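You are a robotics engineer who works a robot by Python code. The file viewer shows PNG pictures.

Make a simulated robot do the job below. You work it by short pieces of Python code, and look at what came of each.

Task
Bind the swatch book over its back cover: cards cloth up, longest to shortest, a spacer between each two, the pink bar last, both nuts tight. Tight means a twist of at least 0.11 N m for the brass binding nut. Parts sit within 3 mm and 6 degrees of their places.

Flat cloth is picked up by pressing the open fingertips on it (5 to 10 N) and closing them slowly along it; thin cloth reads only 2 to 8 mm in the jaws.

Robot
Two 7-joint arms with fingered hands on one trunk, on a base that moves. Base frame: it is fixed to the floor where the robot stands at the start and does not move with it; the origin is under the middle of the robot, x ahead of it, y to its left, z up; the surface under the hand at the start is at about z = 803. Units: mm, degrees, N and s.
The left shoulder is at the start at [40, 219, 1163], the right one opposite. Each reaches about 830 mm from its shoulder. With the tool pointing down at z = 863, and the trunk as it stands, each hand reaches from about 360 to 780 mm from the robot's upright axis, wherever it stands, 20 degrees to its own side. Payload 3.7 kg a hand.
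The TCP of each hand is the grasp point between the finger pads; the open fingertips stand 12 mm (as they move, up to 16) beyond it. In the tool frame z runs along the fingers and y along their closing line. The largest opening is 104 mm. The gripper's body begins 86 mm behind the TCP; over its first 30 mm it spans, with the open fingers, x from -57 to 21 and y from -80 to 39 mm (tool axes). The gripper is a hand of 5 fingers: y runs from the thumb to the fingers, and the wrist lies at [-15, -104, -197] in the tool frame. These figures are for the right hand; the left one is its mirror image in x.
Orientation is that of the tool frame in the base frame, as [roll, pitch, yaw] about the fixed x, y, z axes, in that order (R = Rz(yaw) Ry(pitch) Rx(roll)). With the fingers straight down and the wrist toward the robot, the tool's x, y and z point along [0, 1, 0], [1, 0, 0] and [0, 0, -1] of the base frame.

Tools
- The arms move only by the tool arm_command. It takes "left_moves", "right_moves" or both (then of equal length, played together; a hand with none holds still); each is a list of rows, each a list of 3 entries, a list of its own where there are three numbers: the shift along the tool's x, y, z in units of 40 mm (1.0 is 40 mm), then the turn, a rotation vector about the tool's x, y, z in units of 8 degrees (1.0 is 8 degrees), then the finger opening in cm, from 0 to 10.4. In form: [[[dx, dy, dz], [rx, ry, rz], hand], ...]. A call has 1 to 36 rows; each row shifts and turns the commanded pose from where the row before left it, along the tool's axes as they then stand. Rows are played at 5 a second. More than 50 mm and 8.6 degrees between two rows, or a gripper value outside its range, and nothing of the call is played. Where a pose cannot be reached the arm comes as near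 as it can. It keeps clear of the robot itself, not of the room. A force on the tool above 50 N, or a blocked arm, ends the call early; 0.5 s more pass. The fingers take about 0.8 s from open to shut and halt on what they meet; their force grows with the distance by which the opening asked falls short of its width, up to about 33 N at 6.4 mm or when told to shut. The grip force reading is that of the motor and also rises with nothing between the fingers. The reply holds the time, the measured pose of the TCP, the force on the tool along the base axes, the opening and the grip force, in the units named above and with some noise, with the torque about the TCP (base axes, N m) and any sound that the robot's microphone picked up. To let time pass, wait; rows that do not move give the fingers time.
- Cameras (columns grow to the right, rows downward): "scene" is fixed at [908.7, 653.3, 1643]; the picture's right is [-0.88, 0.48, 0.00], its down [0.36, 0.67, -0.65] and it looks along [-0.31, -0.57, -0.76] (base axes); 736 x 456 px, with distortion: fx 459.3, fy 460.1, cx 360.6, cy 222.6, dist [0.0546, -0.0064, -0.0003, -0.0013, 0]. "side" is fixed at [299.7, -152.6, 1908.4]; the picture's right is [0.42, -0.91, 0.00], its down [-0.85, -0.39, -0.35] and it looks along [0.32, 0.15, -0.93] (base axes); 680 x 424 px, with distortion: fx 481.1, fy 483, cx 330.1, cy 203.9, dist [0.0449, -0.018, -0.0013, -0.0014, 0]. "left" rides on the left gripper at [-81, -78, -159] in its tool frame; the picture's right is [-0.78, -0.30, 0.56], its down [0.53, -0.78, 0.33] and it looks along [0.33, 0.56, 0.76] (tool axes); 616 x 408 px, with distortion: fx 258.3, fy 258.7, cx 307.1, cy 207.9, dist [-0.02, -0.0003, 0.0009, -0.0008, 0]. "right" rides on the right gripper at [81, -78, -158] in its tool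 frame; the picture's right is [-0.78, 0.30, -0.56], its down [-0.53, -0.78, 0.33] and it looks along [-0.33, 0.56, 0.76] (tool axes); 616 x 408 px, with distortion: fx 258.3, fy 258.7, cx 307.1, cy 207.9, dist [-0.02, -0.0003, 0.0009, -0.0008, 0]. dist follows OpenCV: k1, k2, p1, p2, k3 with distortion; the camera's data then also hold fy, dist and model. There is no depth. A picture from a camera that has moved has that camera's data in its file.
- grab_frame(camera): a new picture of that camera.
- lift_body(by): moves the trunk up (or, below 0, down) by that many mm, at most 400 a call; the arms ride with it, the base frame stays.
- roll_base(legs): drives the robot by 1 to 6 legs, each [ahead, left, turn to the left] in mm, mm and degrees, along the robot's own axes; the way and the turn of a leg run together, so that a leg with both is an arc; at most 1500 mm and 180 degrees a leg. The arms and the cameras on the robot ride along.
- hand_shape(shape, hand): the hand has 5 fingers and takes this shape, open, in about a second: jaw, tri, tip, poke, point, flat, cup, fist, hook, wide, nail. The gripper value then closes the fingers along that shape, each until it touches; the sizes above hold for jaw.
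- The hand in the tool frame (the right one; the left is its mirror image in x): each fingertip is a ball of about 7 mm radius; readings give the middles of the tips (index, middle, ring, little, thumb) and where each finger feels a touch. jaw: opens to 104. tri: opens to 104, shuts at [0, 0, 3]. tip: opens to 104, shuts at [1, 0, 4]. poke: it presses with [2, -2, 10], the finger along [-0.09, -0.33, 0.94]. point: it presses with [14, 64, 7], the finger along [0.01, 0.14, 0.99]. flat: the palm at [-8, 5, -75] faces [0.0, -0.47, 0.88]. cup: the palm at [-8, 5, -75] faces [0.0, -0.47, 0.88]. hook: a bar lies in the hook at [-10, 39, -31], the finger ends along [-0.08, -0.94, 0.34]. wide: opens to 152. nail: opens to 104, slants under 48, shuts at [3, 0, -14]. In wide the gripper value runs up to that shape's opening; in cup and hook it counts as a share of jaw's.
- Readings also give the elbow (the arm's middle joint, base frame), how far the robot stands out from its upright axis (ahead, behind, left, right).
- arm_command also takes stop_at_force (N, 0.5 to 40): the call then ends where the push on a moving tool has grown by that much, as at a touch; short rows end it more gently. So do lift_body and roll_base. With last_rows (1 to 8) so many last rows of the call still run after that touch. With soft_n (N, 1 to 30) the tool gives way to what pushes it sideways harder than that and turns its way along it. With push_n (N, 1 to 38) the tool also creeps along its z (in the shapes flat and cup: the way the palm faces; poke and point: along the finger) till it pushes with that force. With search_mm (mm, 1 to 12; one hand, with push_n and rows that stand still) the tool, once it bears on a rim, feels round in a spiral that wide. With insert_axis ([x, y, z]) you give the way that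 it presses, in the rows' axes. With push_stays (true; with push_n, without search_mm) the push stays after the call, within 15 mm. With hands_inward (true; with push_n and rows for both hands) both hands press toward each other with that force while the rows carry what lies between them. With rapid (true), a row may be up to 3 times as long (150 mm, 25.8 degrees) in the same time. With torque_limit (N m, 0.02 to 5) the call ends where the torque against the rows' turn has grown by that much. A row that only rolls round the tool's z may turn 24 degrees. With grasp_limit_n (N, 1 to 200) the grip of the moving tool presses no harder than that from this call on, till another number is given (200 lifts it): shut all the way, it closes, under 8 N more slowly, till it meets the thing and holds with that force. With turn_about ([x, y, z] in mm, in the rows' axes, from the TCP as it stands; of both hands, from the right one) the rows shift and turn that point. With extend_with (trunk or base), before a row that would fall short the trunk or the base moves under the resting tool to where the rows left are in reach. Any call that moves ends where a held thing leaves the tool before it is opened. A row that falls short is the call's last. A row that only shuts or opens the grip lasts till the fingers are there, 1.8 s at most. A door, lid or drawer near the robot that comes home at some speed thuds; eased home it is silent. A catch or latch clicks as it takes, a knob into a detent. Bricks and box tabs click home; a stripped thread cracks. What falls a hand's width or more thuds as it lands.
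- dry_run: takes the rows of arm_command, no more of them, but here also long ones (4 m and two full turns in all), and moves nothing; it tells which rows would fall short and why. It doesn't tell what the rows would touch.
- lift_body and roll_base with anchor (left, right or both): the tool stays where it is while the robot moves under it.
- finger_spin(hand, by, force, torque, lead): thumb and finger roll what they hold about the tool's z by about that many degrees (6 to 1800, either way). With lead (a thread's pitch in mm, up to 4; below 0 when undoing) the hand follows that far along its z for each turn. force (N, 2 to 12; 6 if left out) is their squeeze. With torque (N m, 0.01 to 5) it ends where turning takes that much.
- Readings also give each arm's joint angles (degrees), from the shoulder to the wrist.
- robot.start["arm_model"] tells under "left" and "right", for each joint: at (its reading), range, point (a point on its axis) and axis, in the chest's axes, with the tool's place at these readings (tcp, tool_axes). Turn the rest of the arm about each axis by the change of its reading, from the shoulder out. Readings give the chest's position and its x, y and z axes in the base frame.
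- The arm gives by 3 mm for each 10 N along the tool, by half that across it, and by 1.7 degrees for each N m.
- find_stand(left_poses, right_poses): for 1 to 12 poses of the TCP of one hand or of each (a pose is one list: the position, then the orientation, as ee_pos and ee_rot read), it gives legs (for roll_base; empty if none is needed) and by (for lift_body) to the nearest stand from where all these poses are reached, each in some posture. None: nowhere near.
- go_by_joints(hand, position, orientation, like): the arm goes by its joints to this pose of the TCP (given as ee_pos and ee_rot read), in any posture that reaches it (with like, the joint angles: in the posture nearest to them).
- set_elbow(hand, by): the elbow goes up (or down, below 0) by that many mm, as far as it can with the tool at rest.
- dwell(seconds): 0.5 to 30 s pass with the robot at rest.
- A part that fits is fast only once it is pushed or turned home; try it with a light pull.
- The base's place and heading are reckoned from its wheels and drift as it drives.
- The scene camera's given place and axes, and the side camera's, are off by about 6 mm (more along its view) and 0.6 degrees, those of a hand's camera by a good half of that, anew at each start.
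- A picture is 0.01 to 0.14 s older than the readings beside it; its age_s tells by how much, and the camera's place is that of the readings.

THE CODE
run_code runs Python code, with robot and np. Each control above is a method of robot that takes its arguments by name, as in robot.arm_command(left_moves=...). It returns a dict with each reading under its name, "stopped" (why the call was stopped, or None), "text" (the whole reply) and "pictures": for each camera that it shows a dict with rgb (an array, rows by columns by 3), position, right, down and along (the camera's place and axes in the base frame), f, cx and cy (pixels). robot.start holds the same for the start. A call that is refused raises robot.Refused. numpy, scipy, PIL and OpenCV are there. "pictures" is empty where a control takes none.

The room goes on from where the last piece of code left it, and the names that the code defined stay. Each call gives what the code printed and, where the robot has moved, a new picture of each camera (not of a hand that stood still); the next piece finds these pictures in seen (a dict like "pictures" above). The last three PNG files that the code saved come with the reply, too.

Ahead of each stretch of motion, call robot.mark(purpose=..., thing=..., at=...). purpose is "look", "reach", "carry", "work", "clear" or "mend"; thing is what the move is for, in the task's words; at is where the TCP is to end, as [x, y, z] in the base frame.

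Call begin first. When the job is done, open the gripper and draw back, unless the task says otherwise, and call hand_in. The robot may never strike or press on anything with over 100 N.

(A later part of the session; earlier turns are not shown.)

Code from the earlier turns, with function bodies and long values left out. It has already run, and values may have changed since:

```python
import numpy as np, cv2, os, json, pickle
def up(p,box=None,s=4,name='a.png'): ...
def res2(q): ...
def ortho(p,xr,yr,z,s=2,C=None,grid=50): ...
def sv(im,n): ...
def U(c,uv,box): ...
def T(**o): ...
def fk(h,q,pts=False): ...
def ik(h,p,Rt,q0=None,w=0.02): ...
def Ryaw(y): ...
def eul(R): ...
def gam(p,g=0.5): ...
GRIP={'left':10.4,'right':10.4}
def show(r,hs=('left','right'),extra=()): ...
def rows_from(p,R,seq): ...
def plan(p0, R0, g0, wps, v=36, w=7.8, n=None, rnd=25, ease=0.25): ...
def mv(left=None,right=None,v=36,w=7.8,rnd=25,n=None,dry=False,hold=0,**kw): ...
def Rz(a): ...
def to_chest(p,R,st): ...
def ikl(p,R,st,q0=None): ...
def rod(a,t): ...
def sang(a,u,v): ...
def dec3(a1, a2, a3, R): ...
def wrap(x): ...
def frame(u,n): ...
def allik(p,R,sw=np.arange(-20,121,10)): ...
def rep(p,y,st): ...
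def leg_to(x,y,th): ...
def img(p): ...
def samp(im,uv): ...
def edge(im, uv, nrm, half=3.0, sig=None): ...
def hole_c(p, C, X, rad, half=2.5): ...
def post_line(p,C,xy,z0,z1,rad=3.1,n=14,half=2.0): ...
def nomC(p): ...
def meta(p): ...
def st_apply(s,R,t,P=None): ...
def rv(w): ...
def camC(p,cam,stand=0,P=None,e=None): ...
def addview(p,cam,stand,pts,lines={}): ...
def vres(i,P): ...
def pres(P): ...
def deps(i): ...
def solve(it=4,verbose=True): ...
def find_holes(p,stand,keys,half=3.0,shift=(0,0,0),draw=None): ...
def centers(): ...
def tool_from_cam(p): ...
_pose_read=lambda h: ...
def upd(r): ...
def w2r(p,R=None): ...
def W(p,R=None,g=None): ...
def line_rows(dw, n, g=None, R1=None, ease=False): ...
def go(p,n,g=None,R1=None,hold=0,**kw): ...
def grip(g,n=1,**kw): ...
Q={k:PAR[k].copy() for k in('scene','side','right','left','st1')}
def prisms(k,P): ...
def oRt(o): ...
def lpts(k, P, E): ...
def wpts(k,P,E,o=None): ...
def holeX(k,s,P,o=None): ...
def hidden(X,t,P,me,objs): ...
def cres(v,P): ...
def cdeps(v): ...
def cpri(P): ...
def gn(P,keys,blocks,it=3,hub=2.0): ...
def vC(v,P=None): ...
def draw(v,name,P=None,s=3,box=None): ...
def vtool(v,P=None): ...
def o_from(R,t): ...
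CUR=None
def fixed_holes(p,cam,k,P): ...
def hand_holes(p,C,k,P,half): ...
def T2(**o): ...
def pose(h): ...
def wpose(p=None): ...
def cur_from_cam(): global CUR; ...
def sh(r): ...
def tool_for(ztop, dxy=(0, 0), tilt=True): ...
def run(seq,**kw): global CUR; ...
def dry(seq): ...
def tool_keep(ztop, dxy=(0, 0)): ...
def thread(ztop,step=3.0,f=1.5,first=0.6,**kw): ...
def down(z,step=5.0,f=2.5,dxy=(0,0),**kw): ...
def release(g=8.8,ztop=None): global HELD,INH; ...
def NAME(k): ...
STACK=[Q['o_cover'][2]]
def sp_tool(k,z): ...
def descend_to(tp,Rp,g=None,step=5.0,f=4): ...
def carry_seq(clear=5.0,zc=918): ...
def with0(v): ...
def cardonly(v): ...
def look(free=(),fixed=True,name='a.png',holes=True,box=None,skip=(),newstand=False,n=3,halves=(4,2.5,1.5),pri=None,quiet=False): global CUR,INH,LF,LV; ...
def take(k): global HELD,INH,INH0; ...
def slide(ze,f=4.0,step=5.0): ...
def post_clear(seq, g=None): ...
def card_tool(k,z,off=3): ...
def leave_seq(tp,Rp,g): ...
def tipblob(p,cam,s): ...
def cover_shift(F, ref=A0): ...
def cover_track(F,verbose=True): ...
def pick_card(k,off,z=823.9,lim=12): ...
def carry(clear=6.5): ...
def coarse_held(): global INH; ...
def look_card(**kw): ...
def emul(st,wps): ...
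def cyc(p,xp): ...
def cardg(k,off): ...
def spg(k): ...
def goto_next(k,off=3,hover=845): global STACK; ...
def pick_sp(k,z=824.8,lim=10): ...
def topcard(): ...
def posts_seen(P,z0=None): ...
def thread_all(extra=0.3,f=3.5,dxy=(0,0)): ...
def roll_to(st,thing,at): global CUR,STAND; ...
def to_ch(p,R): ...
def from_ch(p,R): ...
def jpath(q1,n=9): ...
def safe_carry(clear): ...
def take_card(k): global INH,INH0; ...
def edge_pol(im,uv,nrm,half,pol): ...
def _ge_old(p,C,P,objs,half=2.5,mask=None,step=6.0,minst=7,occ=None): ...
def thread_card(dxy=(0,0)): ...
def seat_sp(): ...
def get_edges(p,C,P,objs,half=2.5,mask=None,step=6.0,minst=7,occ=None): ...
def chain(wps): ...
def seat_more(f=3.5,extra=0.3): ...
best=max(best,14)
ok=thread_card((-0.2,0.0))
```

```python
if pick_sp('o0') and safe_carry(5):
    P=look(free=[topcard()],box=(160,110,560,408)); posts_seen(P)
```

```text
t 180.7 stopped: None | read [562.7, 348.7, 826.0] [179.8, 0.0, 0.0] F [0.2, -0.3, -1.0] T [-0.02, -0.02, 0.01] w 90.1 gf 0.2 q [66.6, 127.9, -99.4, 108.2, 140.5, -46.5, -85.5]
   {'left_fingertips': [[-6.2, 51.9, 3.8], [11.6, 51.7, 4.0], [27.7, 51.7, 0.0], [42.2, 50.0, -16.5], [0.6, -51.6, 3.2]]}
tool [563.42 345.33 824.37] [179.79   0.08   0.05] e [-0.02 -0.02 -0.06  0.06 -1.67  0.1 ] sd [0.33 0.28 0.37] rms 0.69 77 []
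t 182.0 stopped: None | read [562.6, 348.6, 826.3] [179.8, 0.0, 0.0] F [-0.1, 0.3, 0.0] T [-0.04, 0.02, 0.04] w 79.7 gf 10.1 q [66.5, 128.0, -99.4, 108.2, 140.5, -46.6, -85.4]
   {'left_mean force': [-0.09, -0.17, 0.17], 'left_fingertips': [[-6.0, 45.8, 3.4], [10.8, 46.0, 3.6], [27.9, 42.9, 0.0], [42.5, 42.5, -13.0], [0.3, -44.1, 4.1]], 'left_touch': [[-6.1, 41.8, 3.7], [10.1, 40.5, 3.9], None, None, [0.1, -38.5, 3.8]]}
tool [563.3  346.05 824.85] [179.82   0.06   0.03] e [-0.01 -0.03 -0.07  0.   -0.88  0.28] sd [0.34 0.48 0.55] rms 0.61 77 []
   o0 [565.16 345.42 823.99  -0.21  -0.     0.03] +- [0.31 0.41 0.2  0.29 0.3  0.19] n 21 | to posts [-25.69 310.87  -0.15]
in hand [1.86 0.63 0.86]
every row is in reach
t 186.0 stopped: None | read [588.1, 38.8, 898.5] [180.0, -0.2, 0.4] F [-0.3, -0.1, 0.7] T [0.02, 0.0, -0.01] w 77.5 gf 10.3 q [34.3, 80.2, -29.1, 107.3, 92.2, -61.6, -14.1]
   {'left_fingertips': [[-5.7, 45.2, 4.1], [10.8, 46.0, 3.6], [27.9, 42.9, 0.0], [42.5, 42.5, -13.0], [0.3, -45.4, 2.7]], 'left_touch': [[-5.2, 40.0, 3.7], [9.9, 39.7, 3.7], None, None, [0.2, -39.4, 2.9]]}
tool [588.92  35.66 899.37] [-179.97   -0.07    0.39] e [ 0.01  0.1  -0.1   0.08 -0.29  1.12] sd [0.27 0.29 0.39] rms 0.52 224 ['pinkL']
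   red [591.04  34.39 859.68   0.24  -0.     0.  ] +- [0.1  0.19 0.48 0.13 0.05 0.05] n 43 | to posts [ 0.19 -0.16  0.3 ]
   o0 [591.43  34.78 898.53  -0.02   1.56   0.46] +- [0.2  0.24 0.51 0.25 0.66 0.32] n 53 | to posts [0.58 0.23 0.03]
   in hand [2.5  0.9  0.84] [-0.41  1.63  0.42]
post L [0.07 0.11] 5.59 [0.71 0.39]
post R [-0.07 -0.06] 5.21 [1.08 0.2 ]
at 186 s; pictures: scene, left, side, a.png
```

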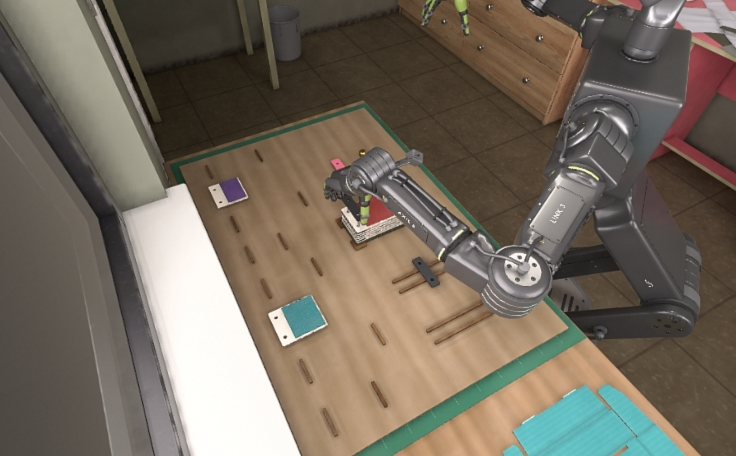

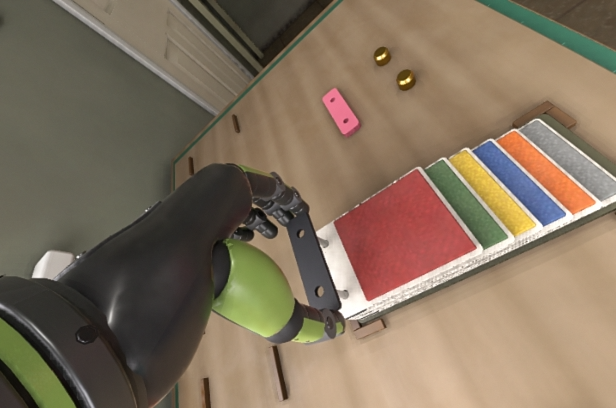

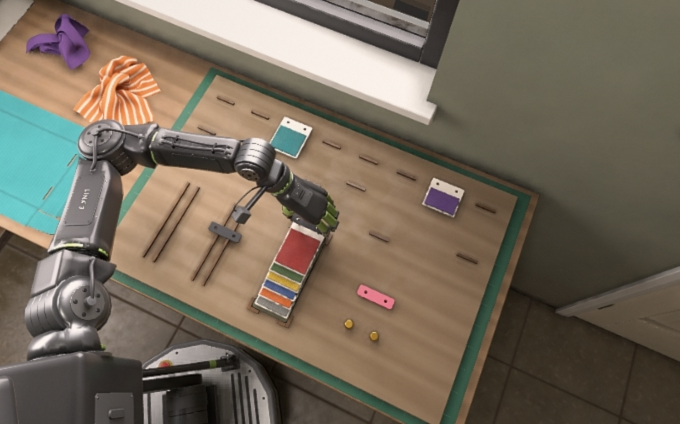

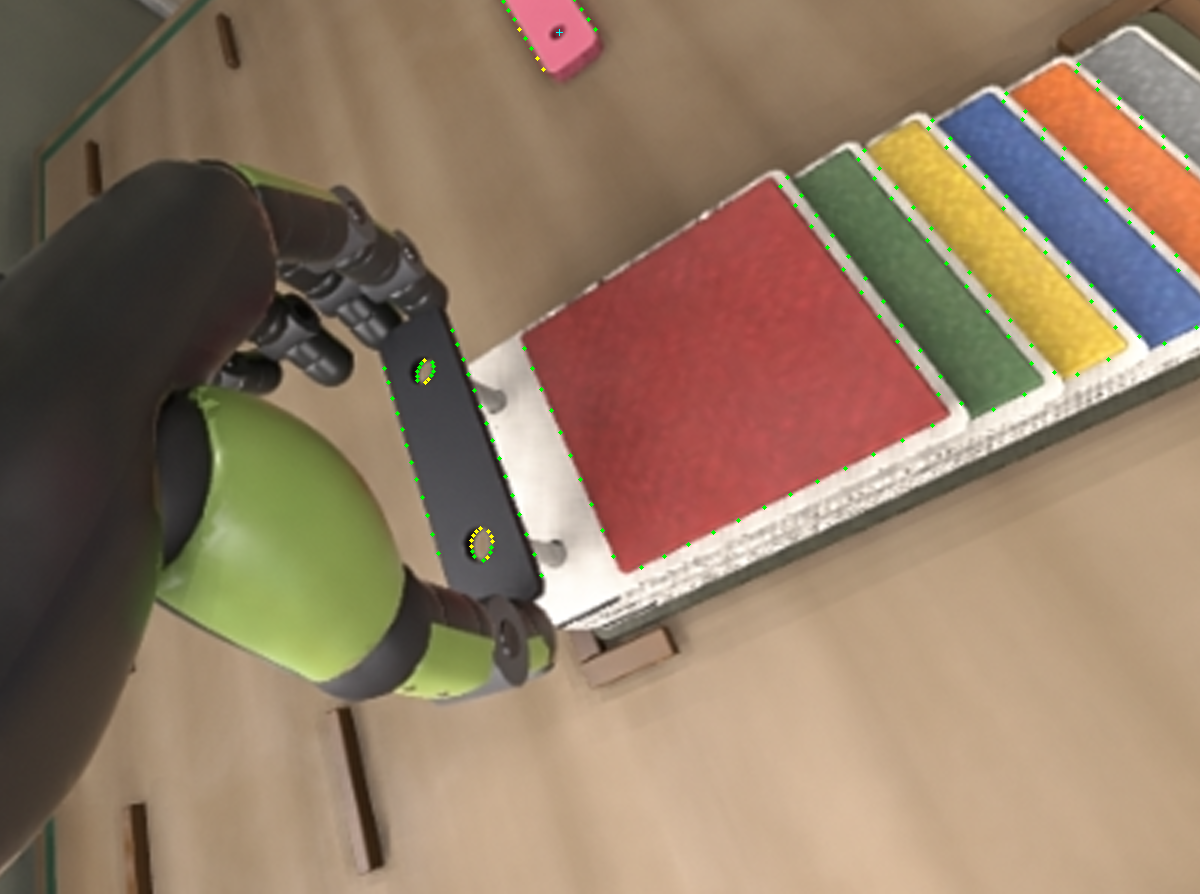

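```python
STACK[-1]=858.4; Q['o_red'][2]=859.0
ok=seat_sp()
if ok and goto_next('teal',10): P=look(free=['teal'])
```

```text
t 189.0 stopped: stopped in row 10 (left hand): the force on the tool changed by as much as was asked; the commanded pose now lies on the row's line, as far along as the tool got | read [587.1, 38.0, 863.6] [180.0, -0.2, 0.4] F [0.1, -0.3, 0.4] T [0.03, -0.03, 0.01] w 70.8 gf 6.1 q [30.2, 79.7, -30.9, 106.8, 90.3, -56.2, -15.3]
   {'left_fingertips': [[-6.5, 41.9, 4.3], [12.3, 43.0, 3.0], [27.5, 36.4, -0.1], [41.7, 39.5, -12.5], [0.6, -42.6, 2.9]], 'left_touch': [[-6.3, 40.2, 4.1], [9.0, 39.3, 3.4], None, None, [0.3, -40.3, 3.2]], 'stopped in row 10 (left hand)': "the force on the tool changed by as much as was asked; the commanded pose now lies on the row's line, as far along as the tool got"}
tool [589.07  34.22 864.77] [-179.71   -0.03    0.36] e [ 0.31  0.19 -0.07  0.78 -1.3   2.61] sd [0.16 0.16 0.19] rms 0.84 196 ['pinkL', 'pinkR']
   o0 [590.68  33.64 863.82  -0.59   0.51   0.51] +- [0.19 2.   0.39 0.28 0.74 0.35] n 27 | to posts [-0.17 -0.91 -0.53]
   in hand [1.61 0.6  0.94] [-0.95  0.53  0.22]
gap 2.02 elbow [514.4, 422.7, 1053.4]
at 189 s; pictures: scene, left, side, a.png
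```

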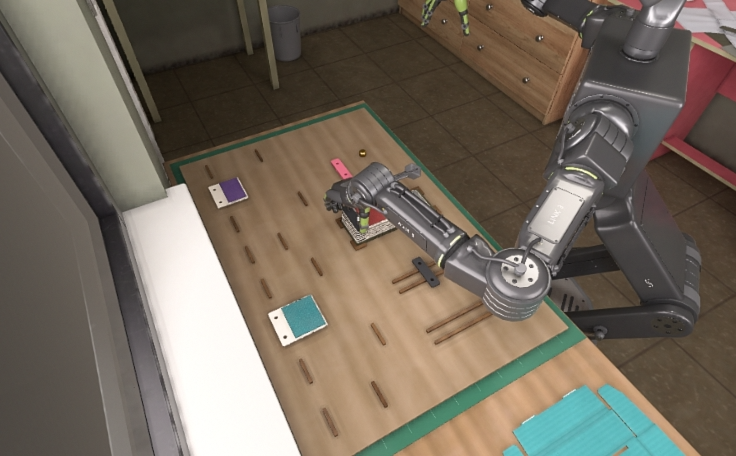

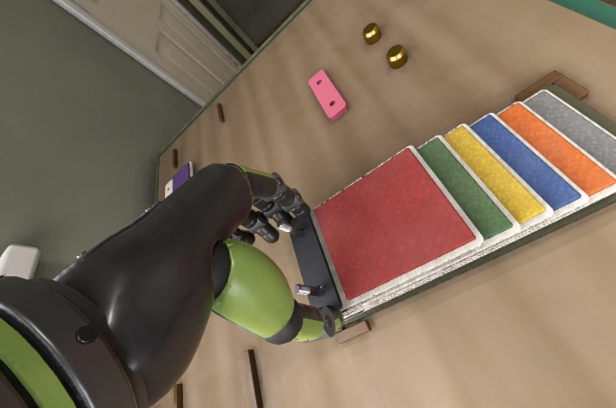

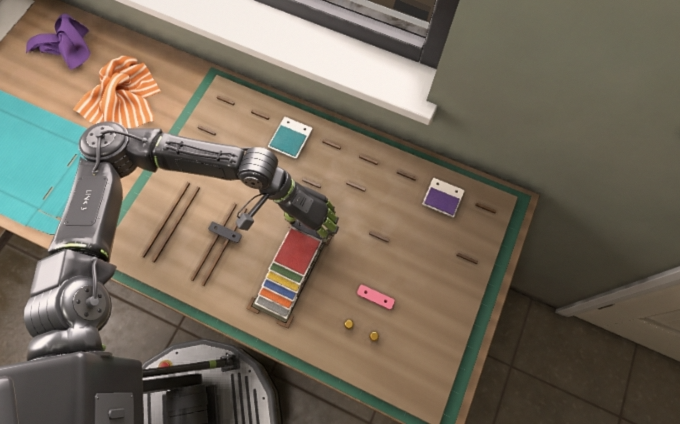

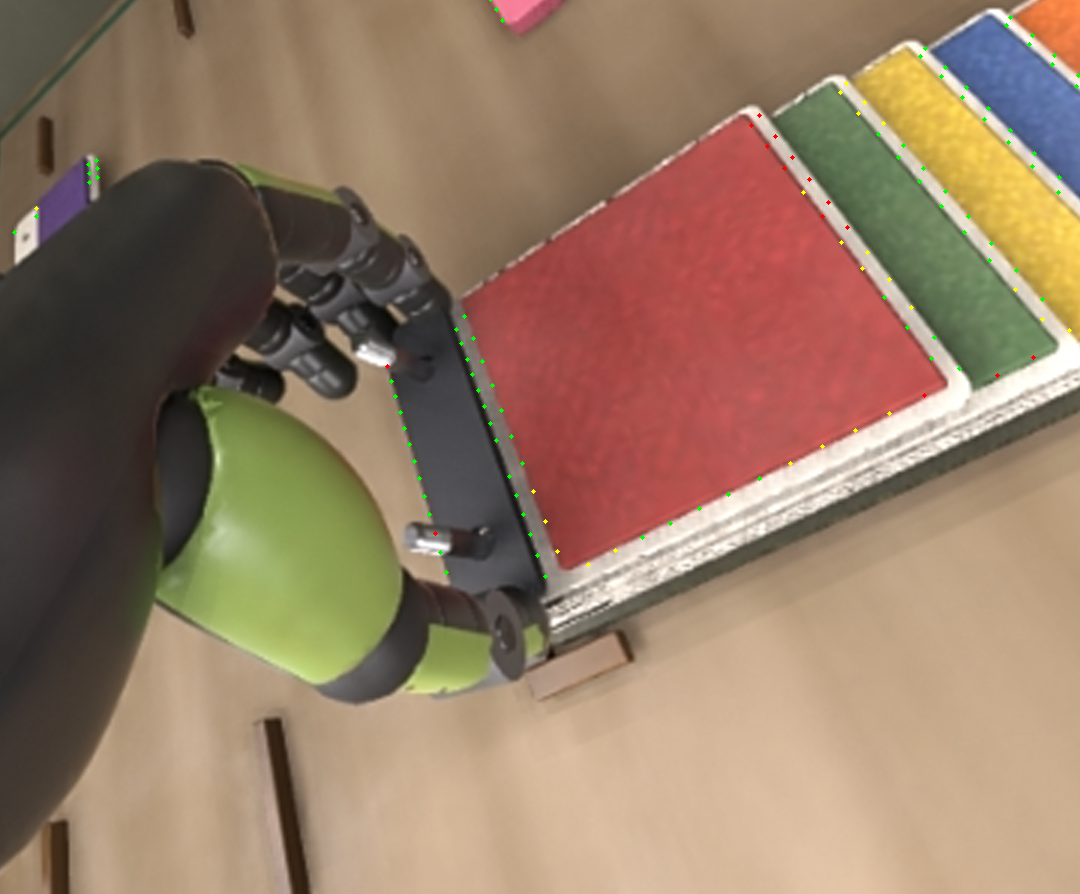

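```python
if goto_next('teal',10):
    P=look(free=['teal']); up(LF['scene'],(310,160,450,260),8,'b.png')
```

```text
post clearance 15.6 every row is in reach
expected top 861.8 seen 863.82
t 190.0 stopped: None | read [587.3, 38.2, 863.1] [180.0, -0.2, 0.4] F [-0.1, 1.6, -0.4] T [0.03, 0.03, -0.02] w 89.7 gf 0.1 q [30.1, 79.7, -30.9, 106.7, 90.3, -56.0, -15.4]
   {'left_mean force': [0.24, -0.03, 0.06], 'left_fingertips': [[-6.0, 52.6, 4.1], [10.5, 50.9, 4.0], [27.5, 52.1, 0.6], [41.9, 51.8, -15.1], [-0.1, -52.7, 2.7]]}
t 192.6 stopped: None | read [788.9, 193.0, 843.6] [179.7, 0.1, -0.1] F [0.2, 0.1, 0.6] T [0.02, 0.0, -0.07] w 86.6 gf 0.1 q [39.2, 72.6, -24.3, 48.6, 104.1, -79.0, -70.3]
   {'left_fingertips': [[-5.5, 49.1, 3.4], [11.0, 49.8, 4.4], [26.8, 49.9, 0.4], [42.0, 50.4, -15.7], [-0.2, -49.6, 2.8]]}
tool [790.16 188.61 842.7 ] [179.7    0.08  -0.24] e [-0.06 -0.02 -0.25  0.38 -0.24  0.21] sd [0.39 0.37 0.51] rms 0.38 92 []
   scene ['tealL', 'tealR'] [ 0.11 -0.09 -0.01  0.07]
   teal [836.3  188.88 823.4    0.08  -0.    -0.01] +- [0.2  0.24 0.15 0.17 0.1  0.1 ] n 37 | to posts [245.45 154.33   0.14]
at 193 s; pictures: scene, left, side, a.png, b.png
```

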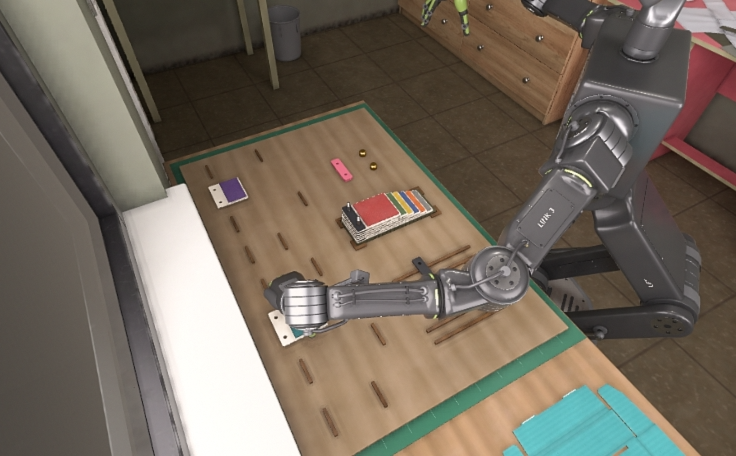

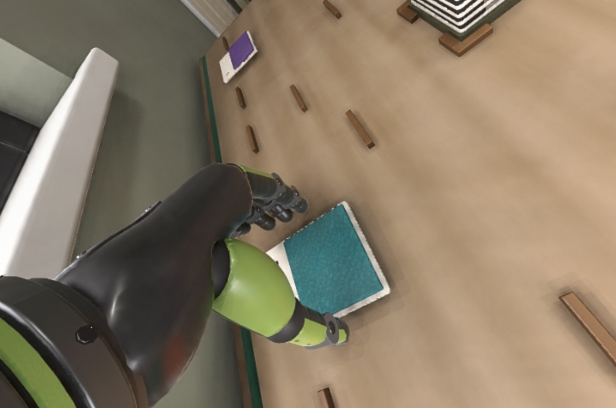

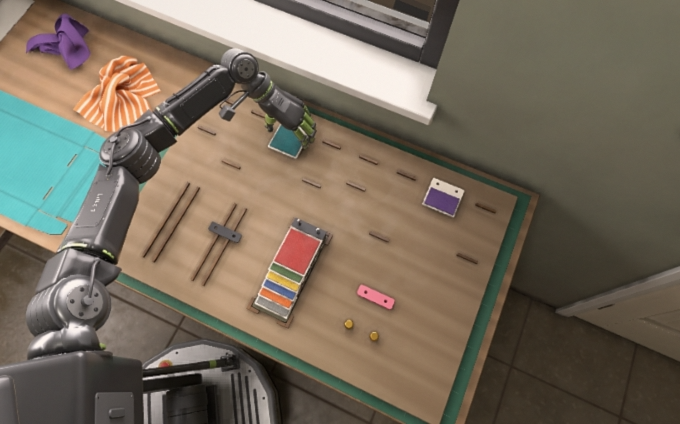

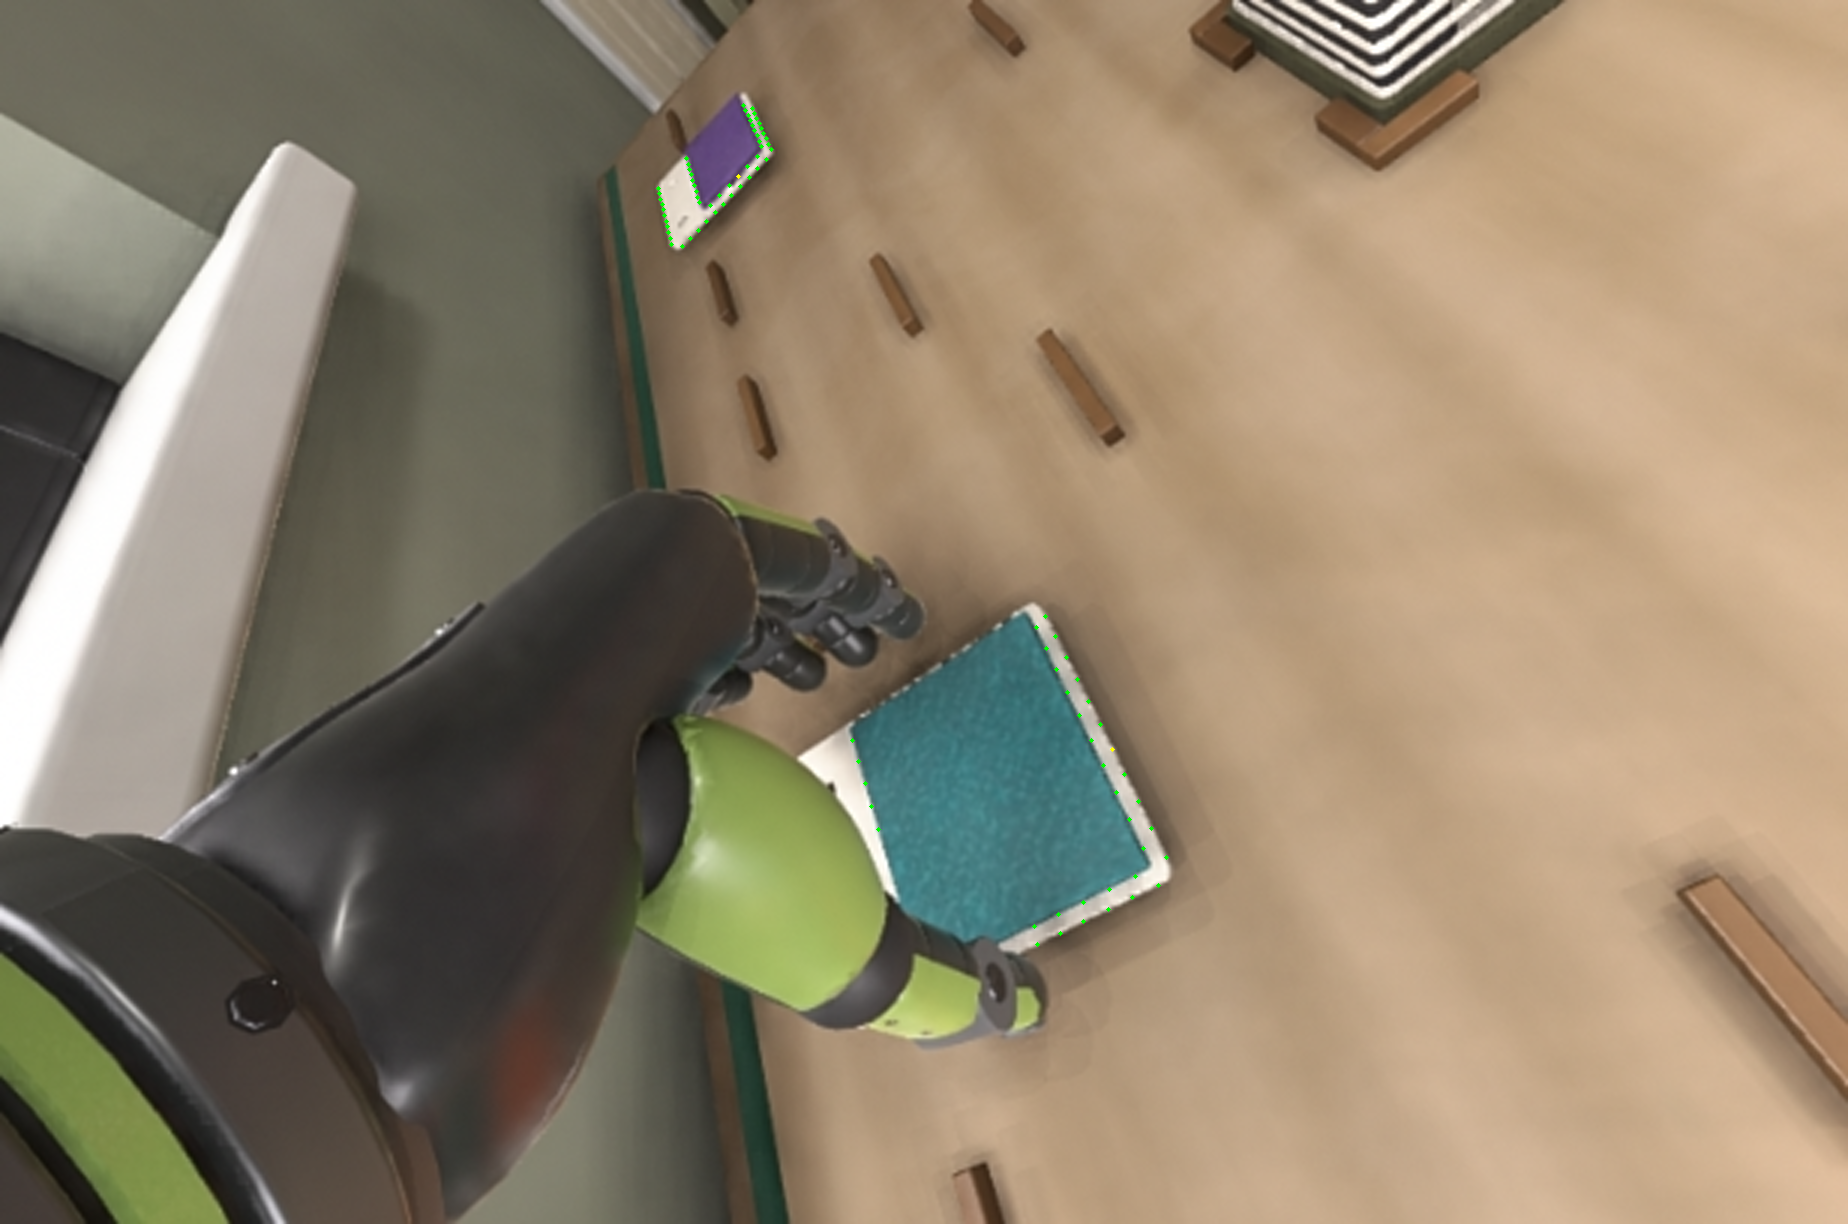

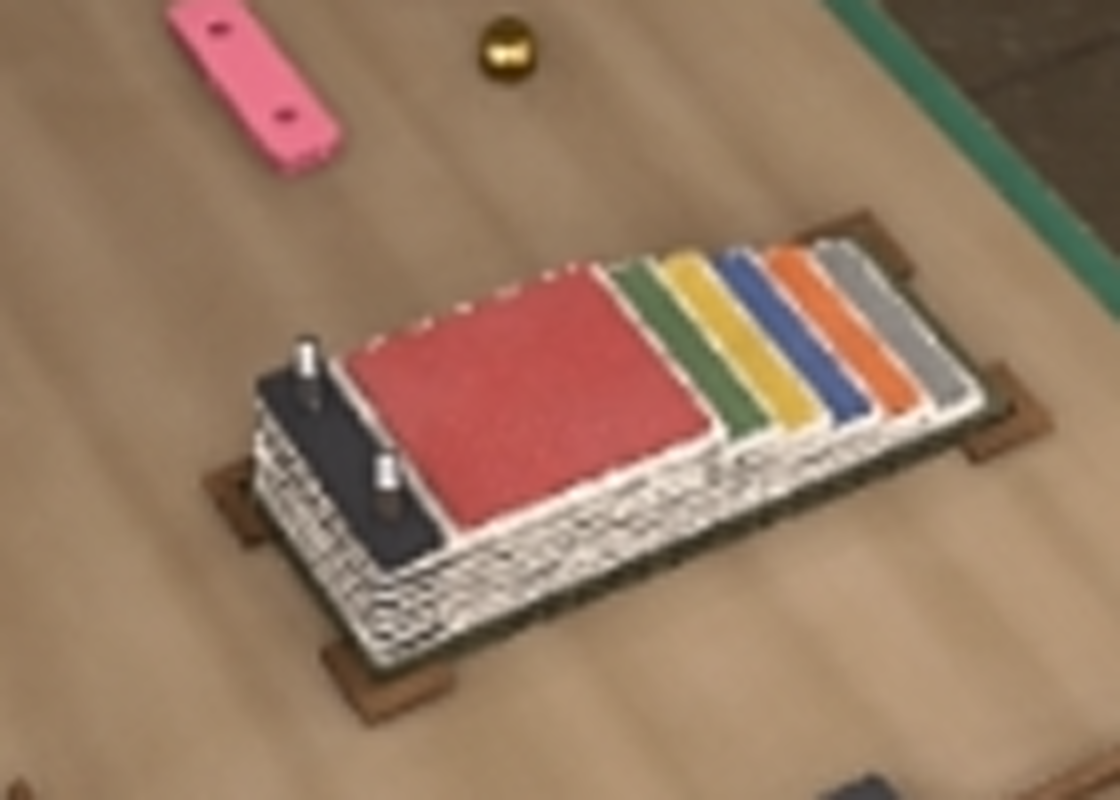

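```python
Q['o_red'][3]=-1.2; Q['o_green'][3]=-0.9
if pick_card('teal',10,z=824.2):
    take_card('teal')
    if safe_carry(8): P=look_card(box=(160,110,520,408),skip=['red','green'])
```

```text
t 193.8 stopped: None | read [786.6, 191.7, 824.8] [-179.7, -0.2, 0.4] F [-0.3, 0.0, -1.1] T [0.02, 0.0, 0.0] w 86.6 gf 0.1 q [35.6, 72.4, -23.9, 49.7, 105.0, -76.0, -70.3]
   {'left_fingertips': [[-5.5, 49.1, 3.4], [11.0, 49.8, 4.4], [26.8, 49.9, 0.4], [42.0, 50.4, -15.7], [-0.2, -49.6, 2.8]]}
tool [787.97 188.22 824.59] [-179.74   -0.19    0.32] e [-0.05  0.01 -0.16  0.09 -1.76  0.18] sd [0.34 0.16 0.62] rms 0.41 88 []
t 194.9 stopped: None | read [786.9, 191.8, 824.5] [-179.7, -0.2, 0.4] F [-0.3, 0.2, 0.5] T [-0.01, -0.02, 0.02] w 79.4 gf 11.9 q [35.8, 72.3, -23.9, 49.5, 104.8, -76.1, -70.4]
   {'left_mean force': [0.24, 0.01, 0.13], 'left_fingertips': [[-5.9, 45.5, 4.9], [10.9, 44.7, 4.1], [28.5, 45.7, -1.0], [42.9, 43.2, -12.7], [-1.0, -44.5, 4.1]], 'left_touch': [[-5.6, 41.0, 5.5], [10.6, 40.3, 3.8], [27.0, 39.6, 1.6], None, [-0.9, -39.1, 4.2]]}
tool [788.22 188.75 824.34] [-179.75   -0.21    0.33] e [-0.06  0.01 -0.15 -0.05 -1.43  0.18] sd [0.43 0.43 0.63] rms 0.43 88 []
   scene ['tealL', 'tealR'] [ 0.07 -0.   -0.01  0.03]
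   teal [836.27 189.21 823.41   1.29  -0.05  -0.18] +- [0.19 0.3  0.38 0.2  0.46 0.41] n 29 | to posts [245.42 154.66   1.35]
in hand [48.05 -0.18  1.11]
every row is in reach
t 198.2 stopped: None | read [540.6, 38.4, 905.4] [-180.0, 0.0, -1.0] F [0.1, 0.3, -0.2] T [0.03, -0.02, 0.01] w 78.2 gf 12.3 q [29.0, 82.3, -24.2, 117.2, 90.0, -60.7, -6.3]
   {'left_fingertips': [[-6.1, 45.6, 4.6], [10.9, 44.7, 4.1], [28.5, 45.7, -1.0], [42.9, 43.2, -12.7], [-0.3, -46.8, 4.3]], 'left_touch': [[-6.0, 40.2, 4.2], [11.0, 40.1, 4.1], [27.9, 40.1, 3.2], None, [0.2, -39.6, 4.4]]}
coarse [(3207.9, 2.0, -0.5, 0.0, -1.0), (3204.6, 2.5, -0.5, 0.0, -1.0)]
tool [540.64  35.89 904.36] [179.99   0.11  -0.97] e [ 0.06  0.17 -0.06 -0.74 -0.45  0.51] sd [0.36 0.32 0.37] rms 0.47 137 ['pinkL']
   scene ['tealL', 'tealR'] [ 0.02 -0.08  0.34  0.05]
   teal [589.09  34.91 900.73  -0.62   2.58  -0.61] +- [0.26 0.32 0.51 0.23 0.79 0.46] n 29 | to posts [-1.76  0.36 -0.57]
   in hand [48.47  0.16  3.54] [ 0.34  2.47 -0.61]
at 198 s; pictures: scene, left, side, a.png
```

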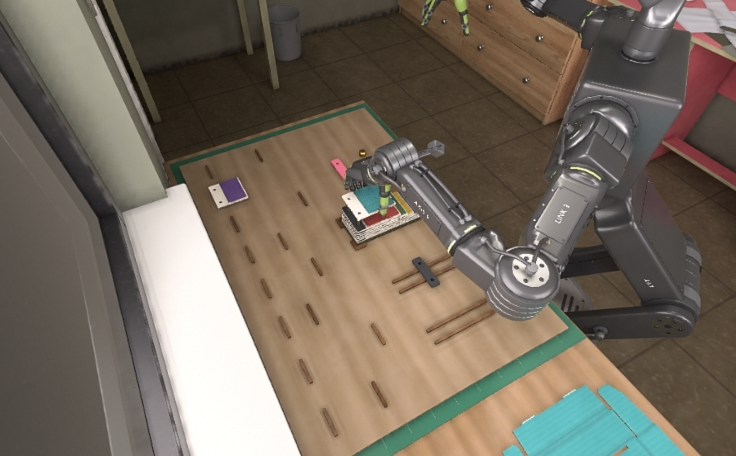

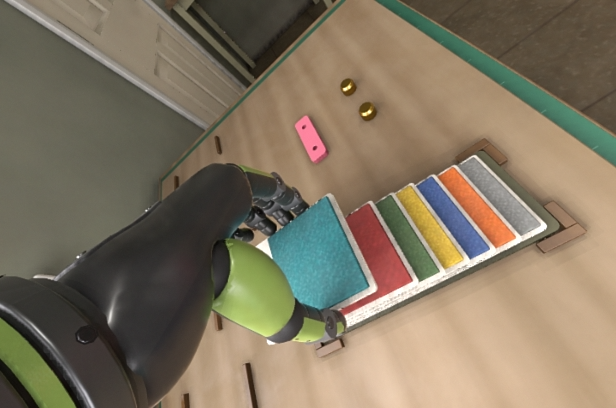

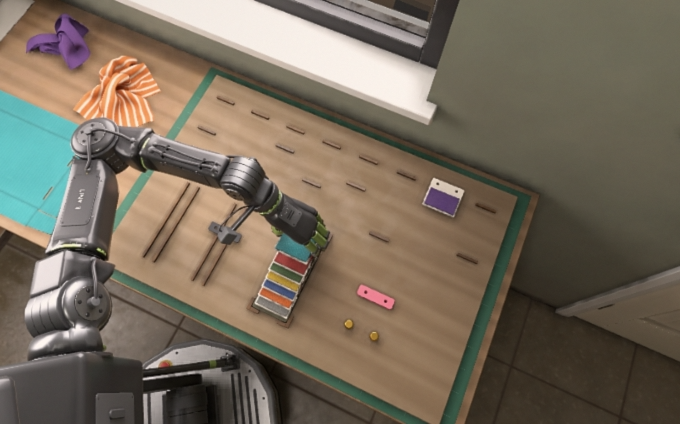

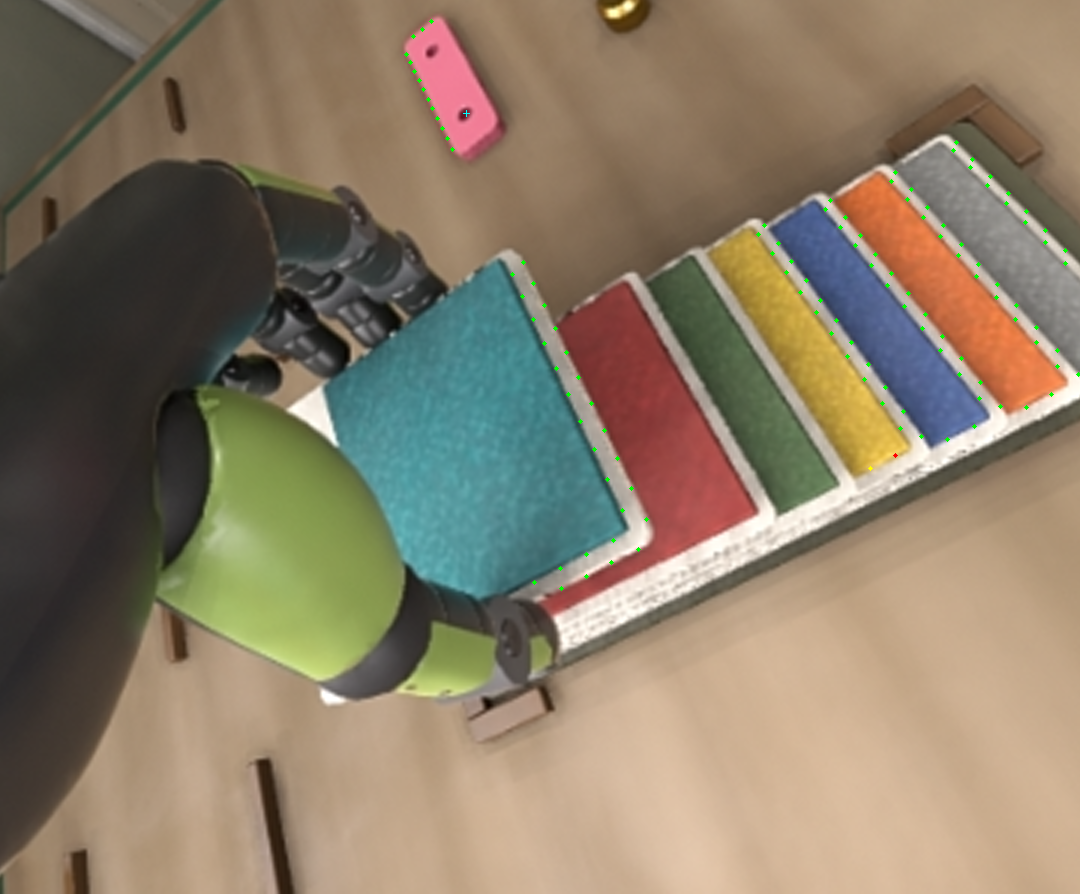

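```python
ok=thread_card((-0.3,0.0))
print(ok,'gap',Q['o_teal'][2]-STACK[-1]-3.2)
```

```text
t 199.9 stopped: None | read [541.4, 38.4, 885.7] [179.6, -0.3, -0.5] F [0.0, -0.3, -0.9] T [0.01, 0.01, -0.03] w 78.2 gf 11.5 q [26.4, 82.4, -25.4, 117.0, 87.9, -57.0, -6.3]
   {'left_fingertips': [[-6.1, 45.6, 4.6], [10.9, 44.7, 4.1], [28.5, 45.7, -1.0], [42.9, 43.2, -12.7], [-0.3, -46.8, 4.3]], 'left_touch': [[-6.1, 39.8, 4.4], [10.9, 40.0, 3.8], [27.7, 40.6, 3.0], None, [0.1, -39.9, 3.8]]}
coarse [(3227.2, 2.0, -0.5, 0.0, -1.0), (3224.6, 2.5, -0.5, 0.0, -1.0)]
tool [543.1   35.49 886.76] [179.96  -0.33  -0.48] e [ 0.11  0.08 -0.15  0.33  0.87  1.83] sd [0.3  0.26 0.28] rms 0.66 188 ['pinkL']
   teal [591.24  35.14 882.49  -0.43   4.1   -0.29] +- [0.48 0.43 1.71 0.28 1.74 0.57] n 29 | to posts [ 0.39  0.59 -0.38]
   in hand [48.12 -0.06  4.55] [ 0.05  4.42 -0.25]
CHECK threading
False gap 17.485304574008
at 203 s; pictures: scene, left, side, a.png, b.png
```

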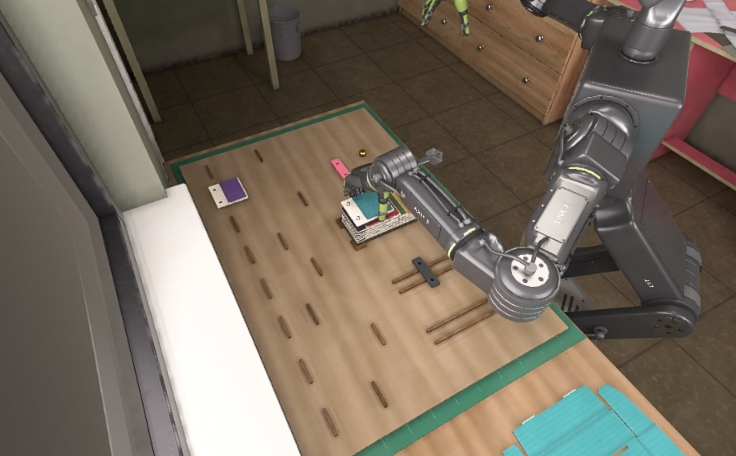

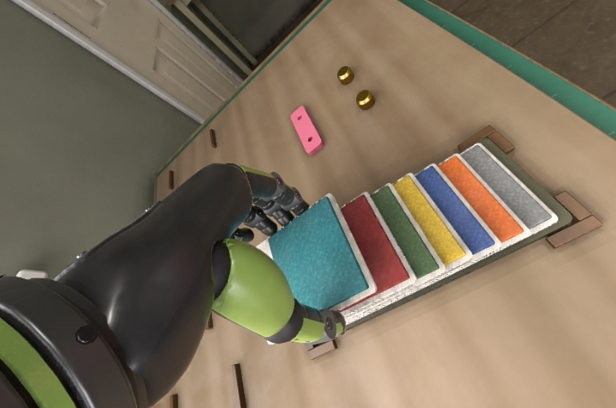

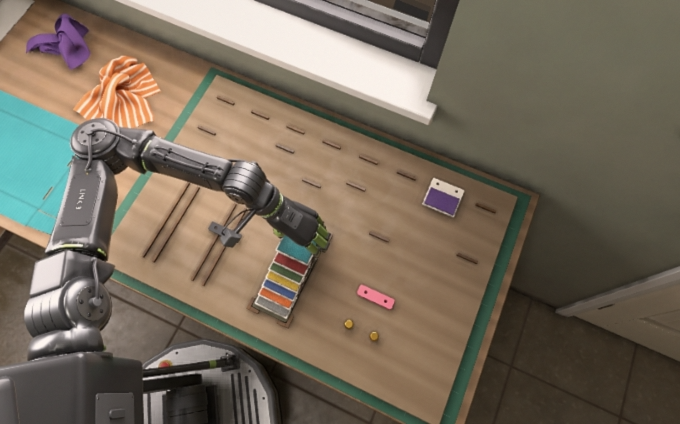

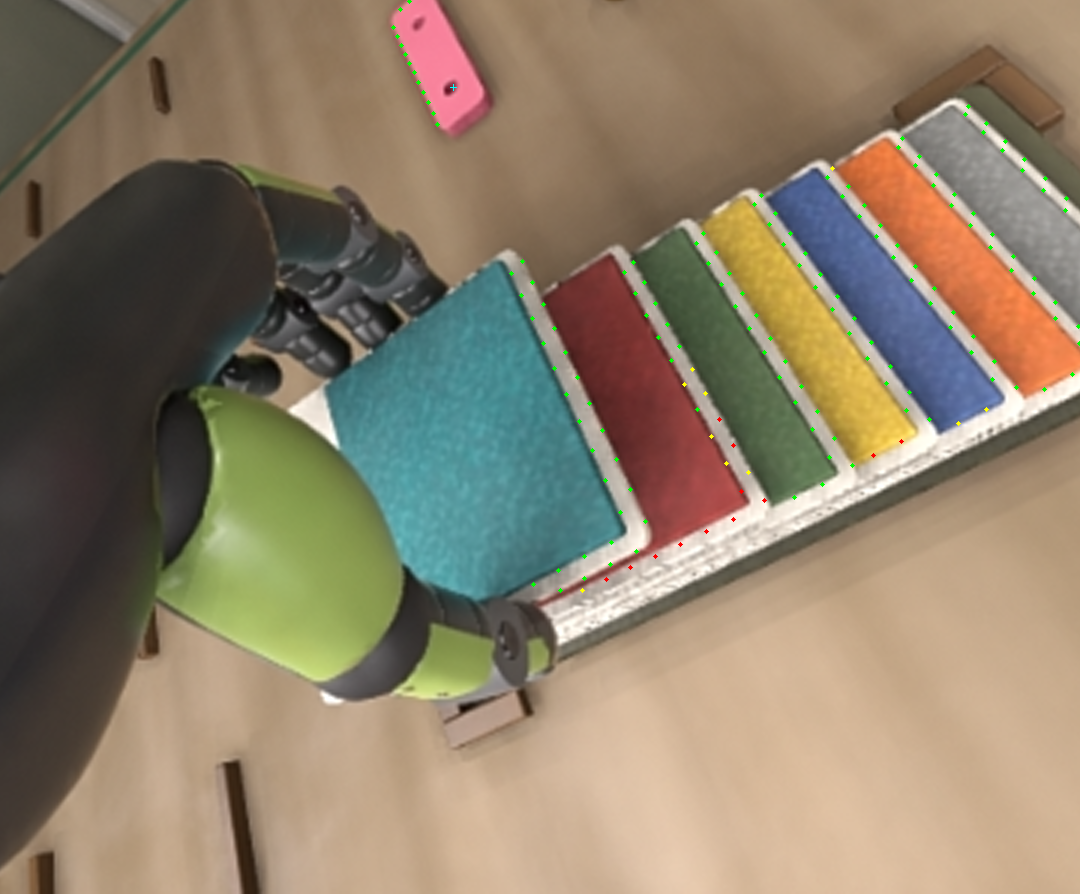

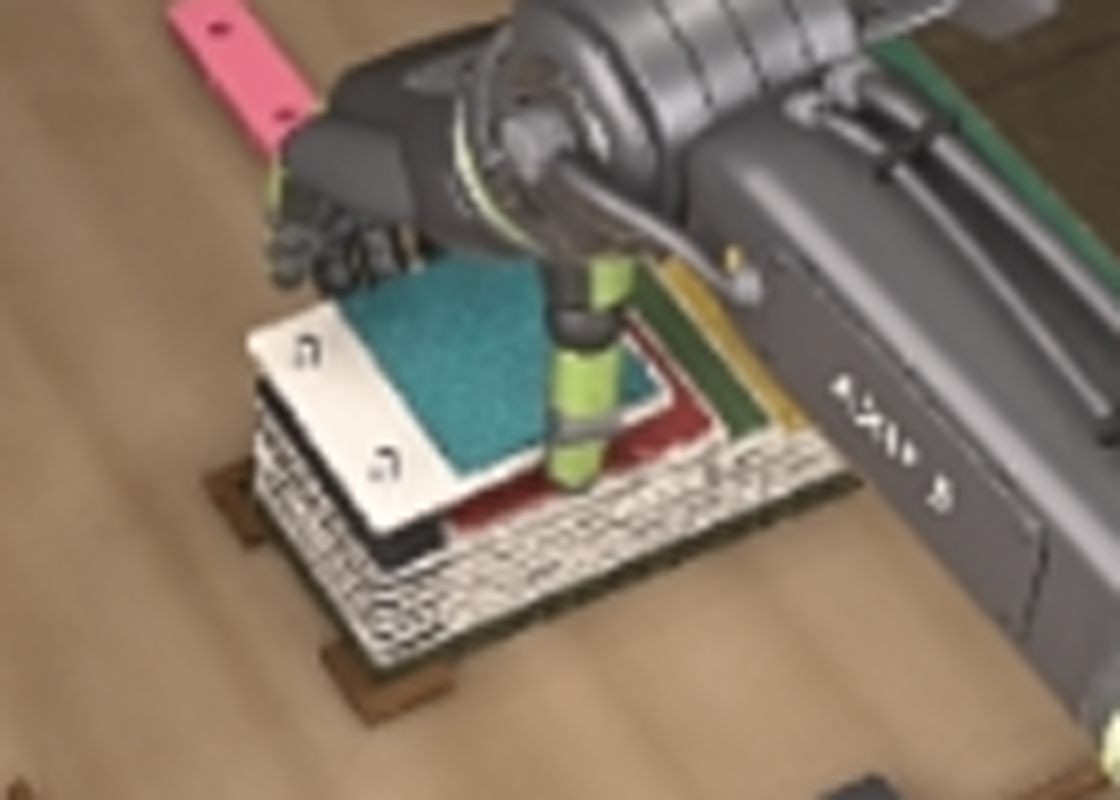

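```python
Q['o_red'][3]=-0.5
t,R=CUR;g=GRIP['left'];ztool=STACK[-1]+0.5+3.2+2.8
zs=np.linspace(t[2],ztool,5)[1:]
r=run([(np.r_[t[0]-0.3,t[1]-0.2,z],R,g) for z in zs],stop_at_force=3)
P=look_card(fixed=False,box=(160,110,520,408),skip=['red','green','yellow']);up(LF['scene'],(310,160,450,260),8,'b.png');print('gap',Q['o_teal'][2]-STACK[-1]-3.2)
```

```text
t 204.2 stopped: None | read [540.5, 36.9, 867.4] [179.7, -0.3, -0.5] F [0.4, 0.7, 0.8] T [0.03, 0.01, -0.05] w 76.2 gf 11.9 q [24.5, 81.9, -26.6, 116.6, 86.2, -54.6, -6.7]
   {'left_fingertips': [[-5.6, 43.7, 5.0], [10.9, 44.7, 4.1], [26.8, 45.1, -0.3], [42.9, 43.2, -12.7], [0.5, -44.9, 3.2]], 'left_touch': [[-6.0, 39.3, 2.2], [11.0, 40.2, 1.9], [27.1, 38.6, 1.0], None, [0.1, -40.1, 3.3]]}
coarse [(3088.1, 2.0, 0.0, 0.8, -1.0), (3087.0, 1.5, 0.0, 0.8, -1.0)]
tool [542.54  34.83 867.67] [179.92  -0.37  -0.52] e [ 0.02  0.   -0.05 -0.9   1.    0.83] sd [0.32 0.28 0.39] rms 0.37 114 ['pinkL']
   teal [591.47  35.25 868.02   0.47  -1.67  -0.37] +- [0.29 0.4  1.68 0.24 1.69 0.59] n 29 | to posts [0.62 0.7  0.53]
   in hand [48.93 -0.86 -0.03] [ 0.99 -1.3  -0.28]
gap 3.017381196068686
at 204 s; pictures: scene, left, side, a.png, b.png
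```

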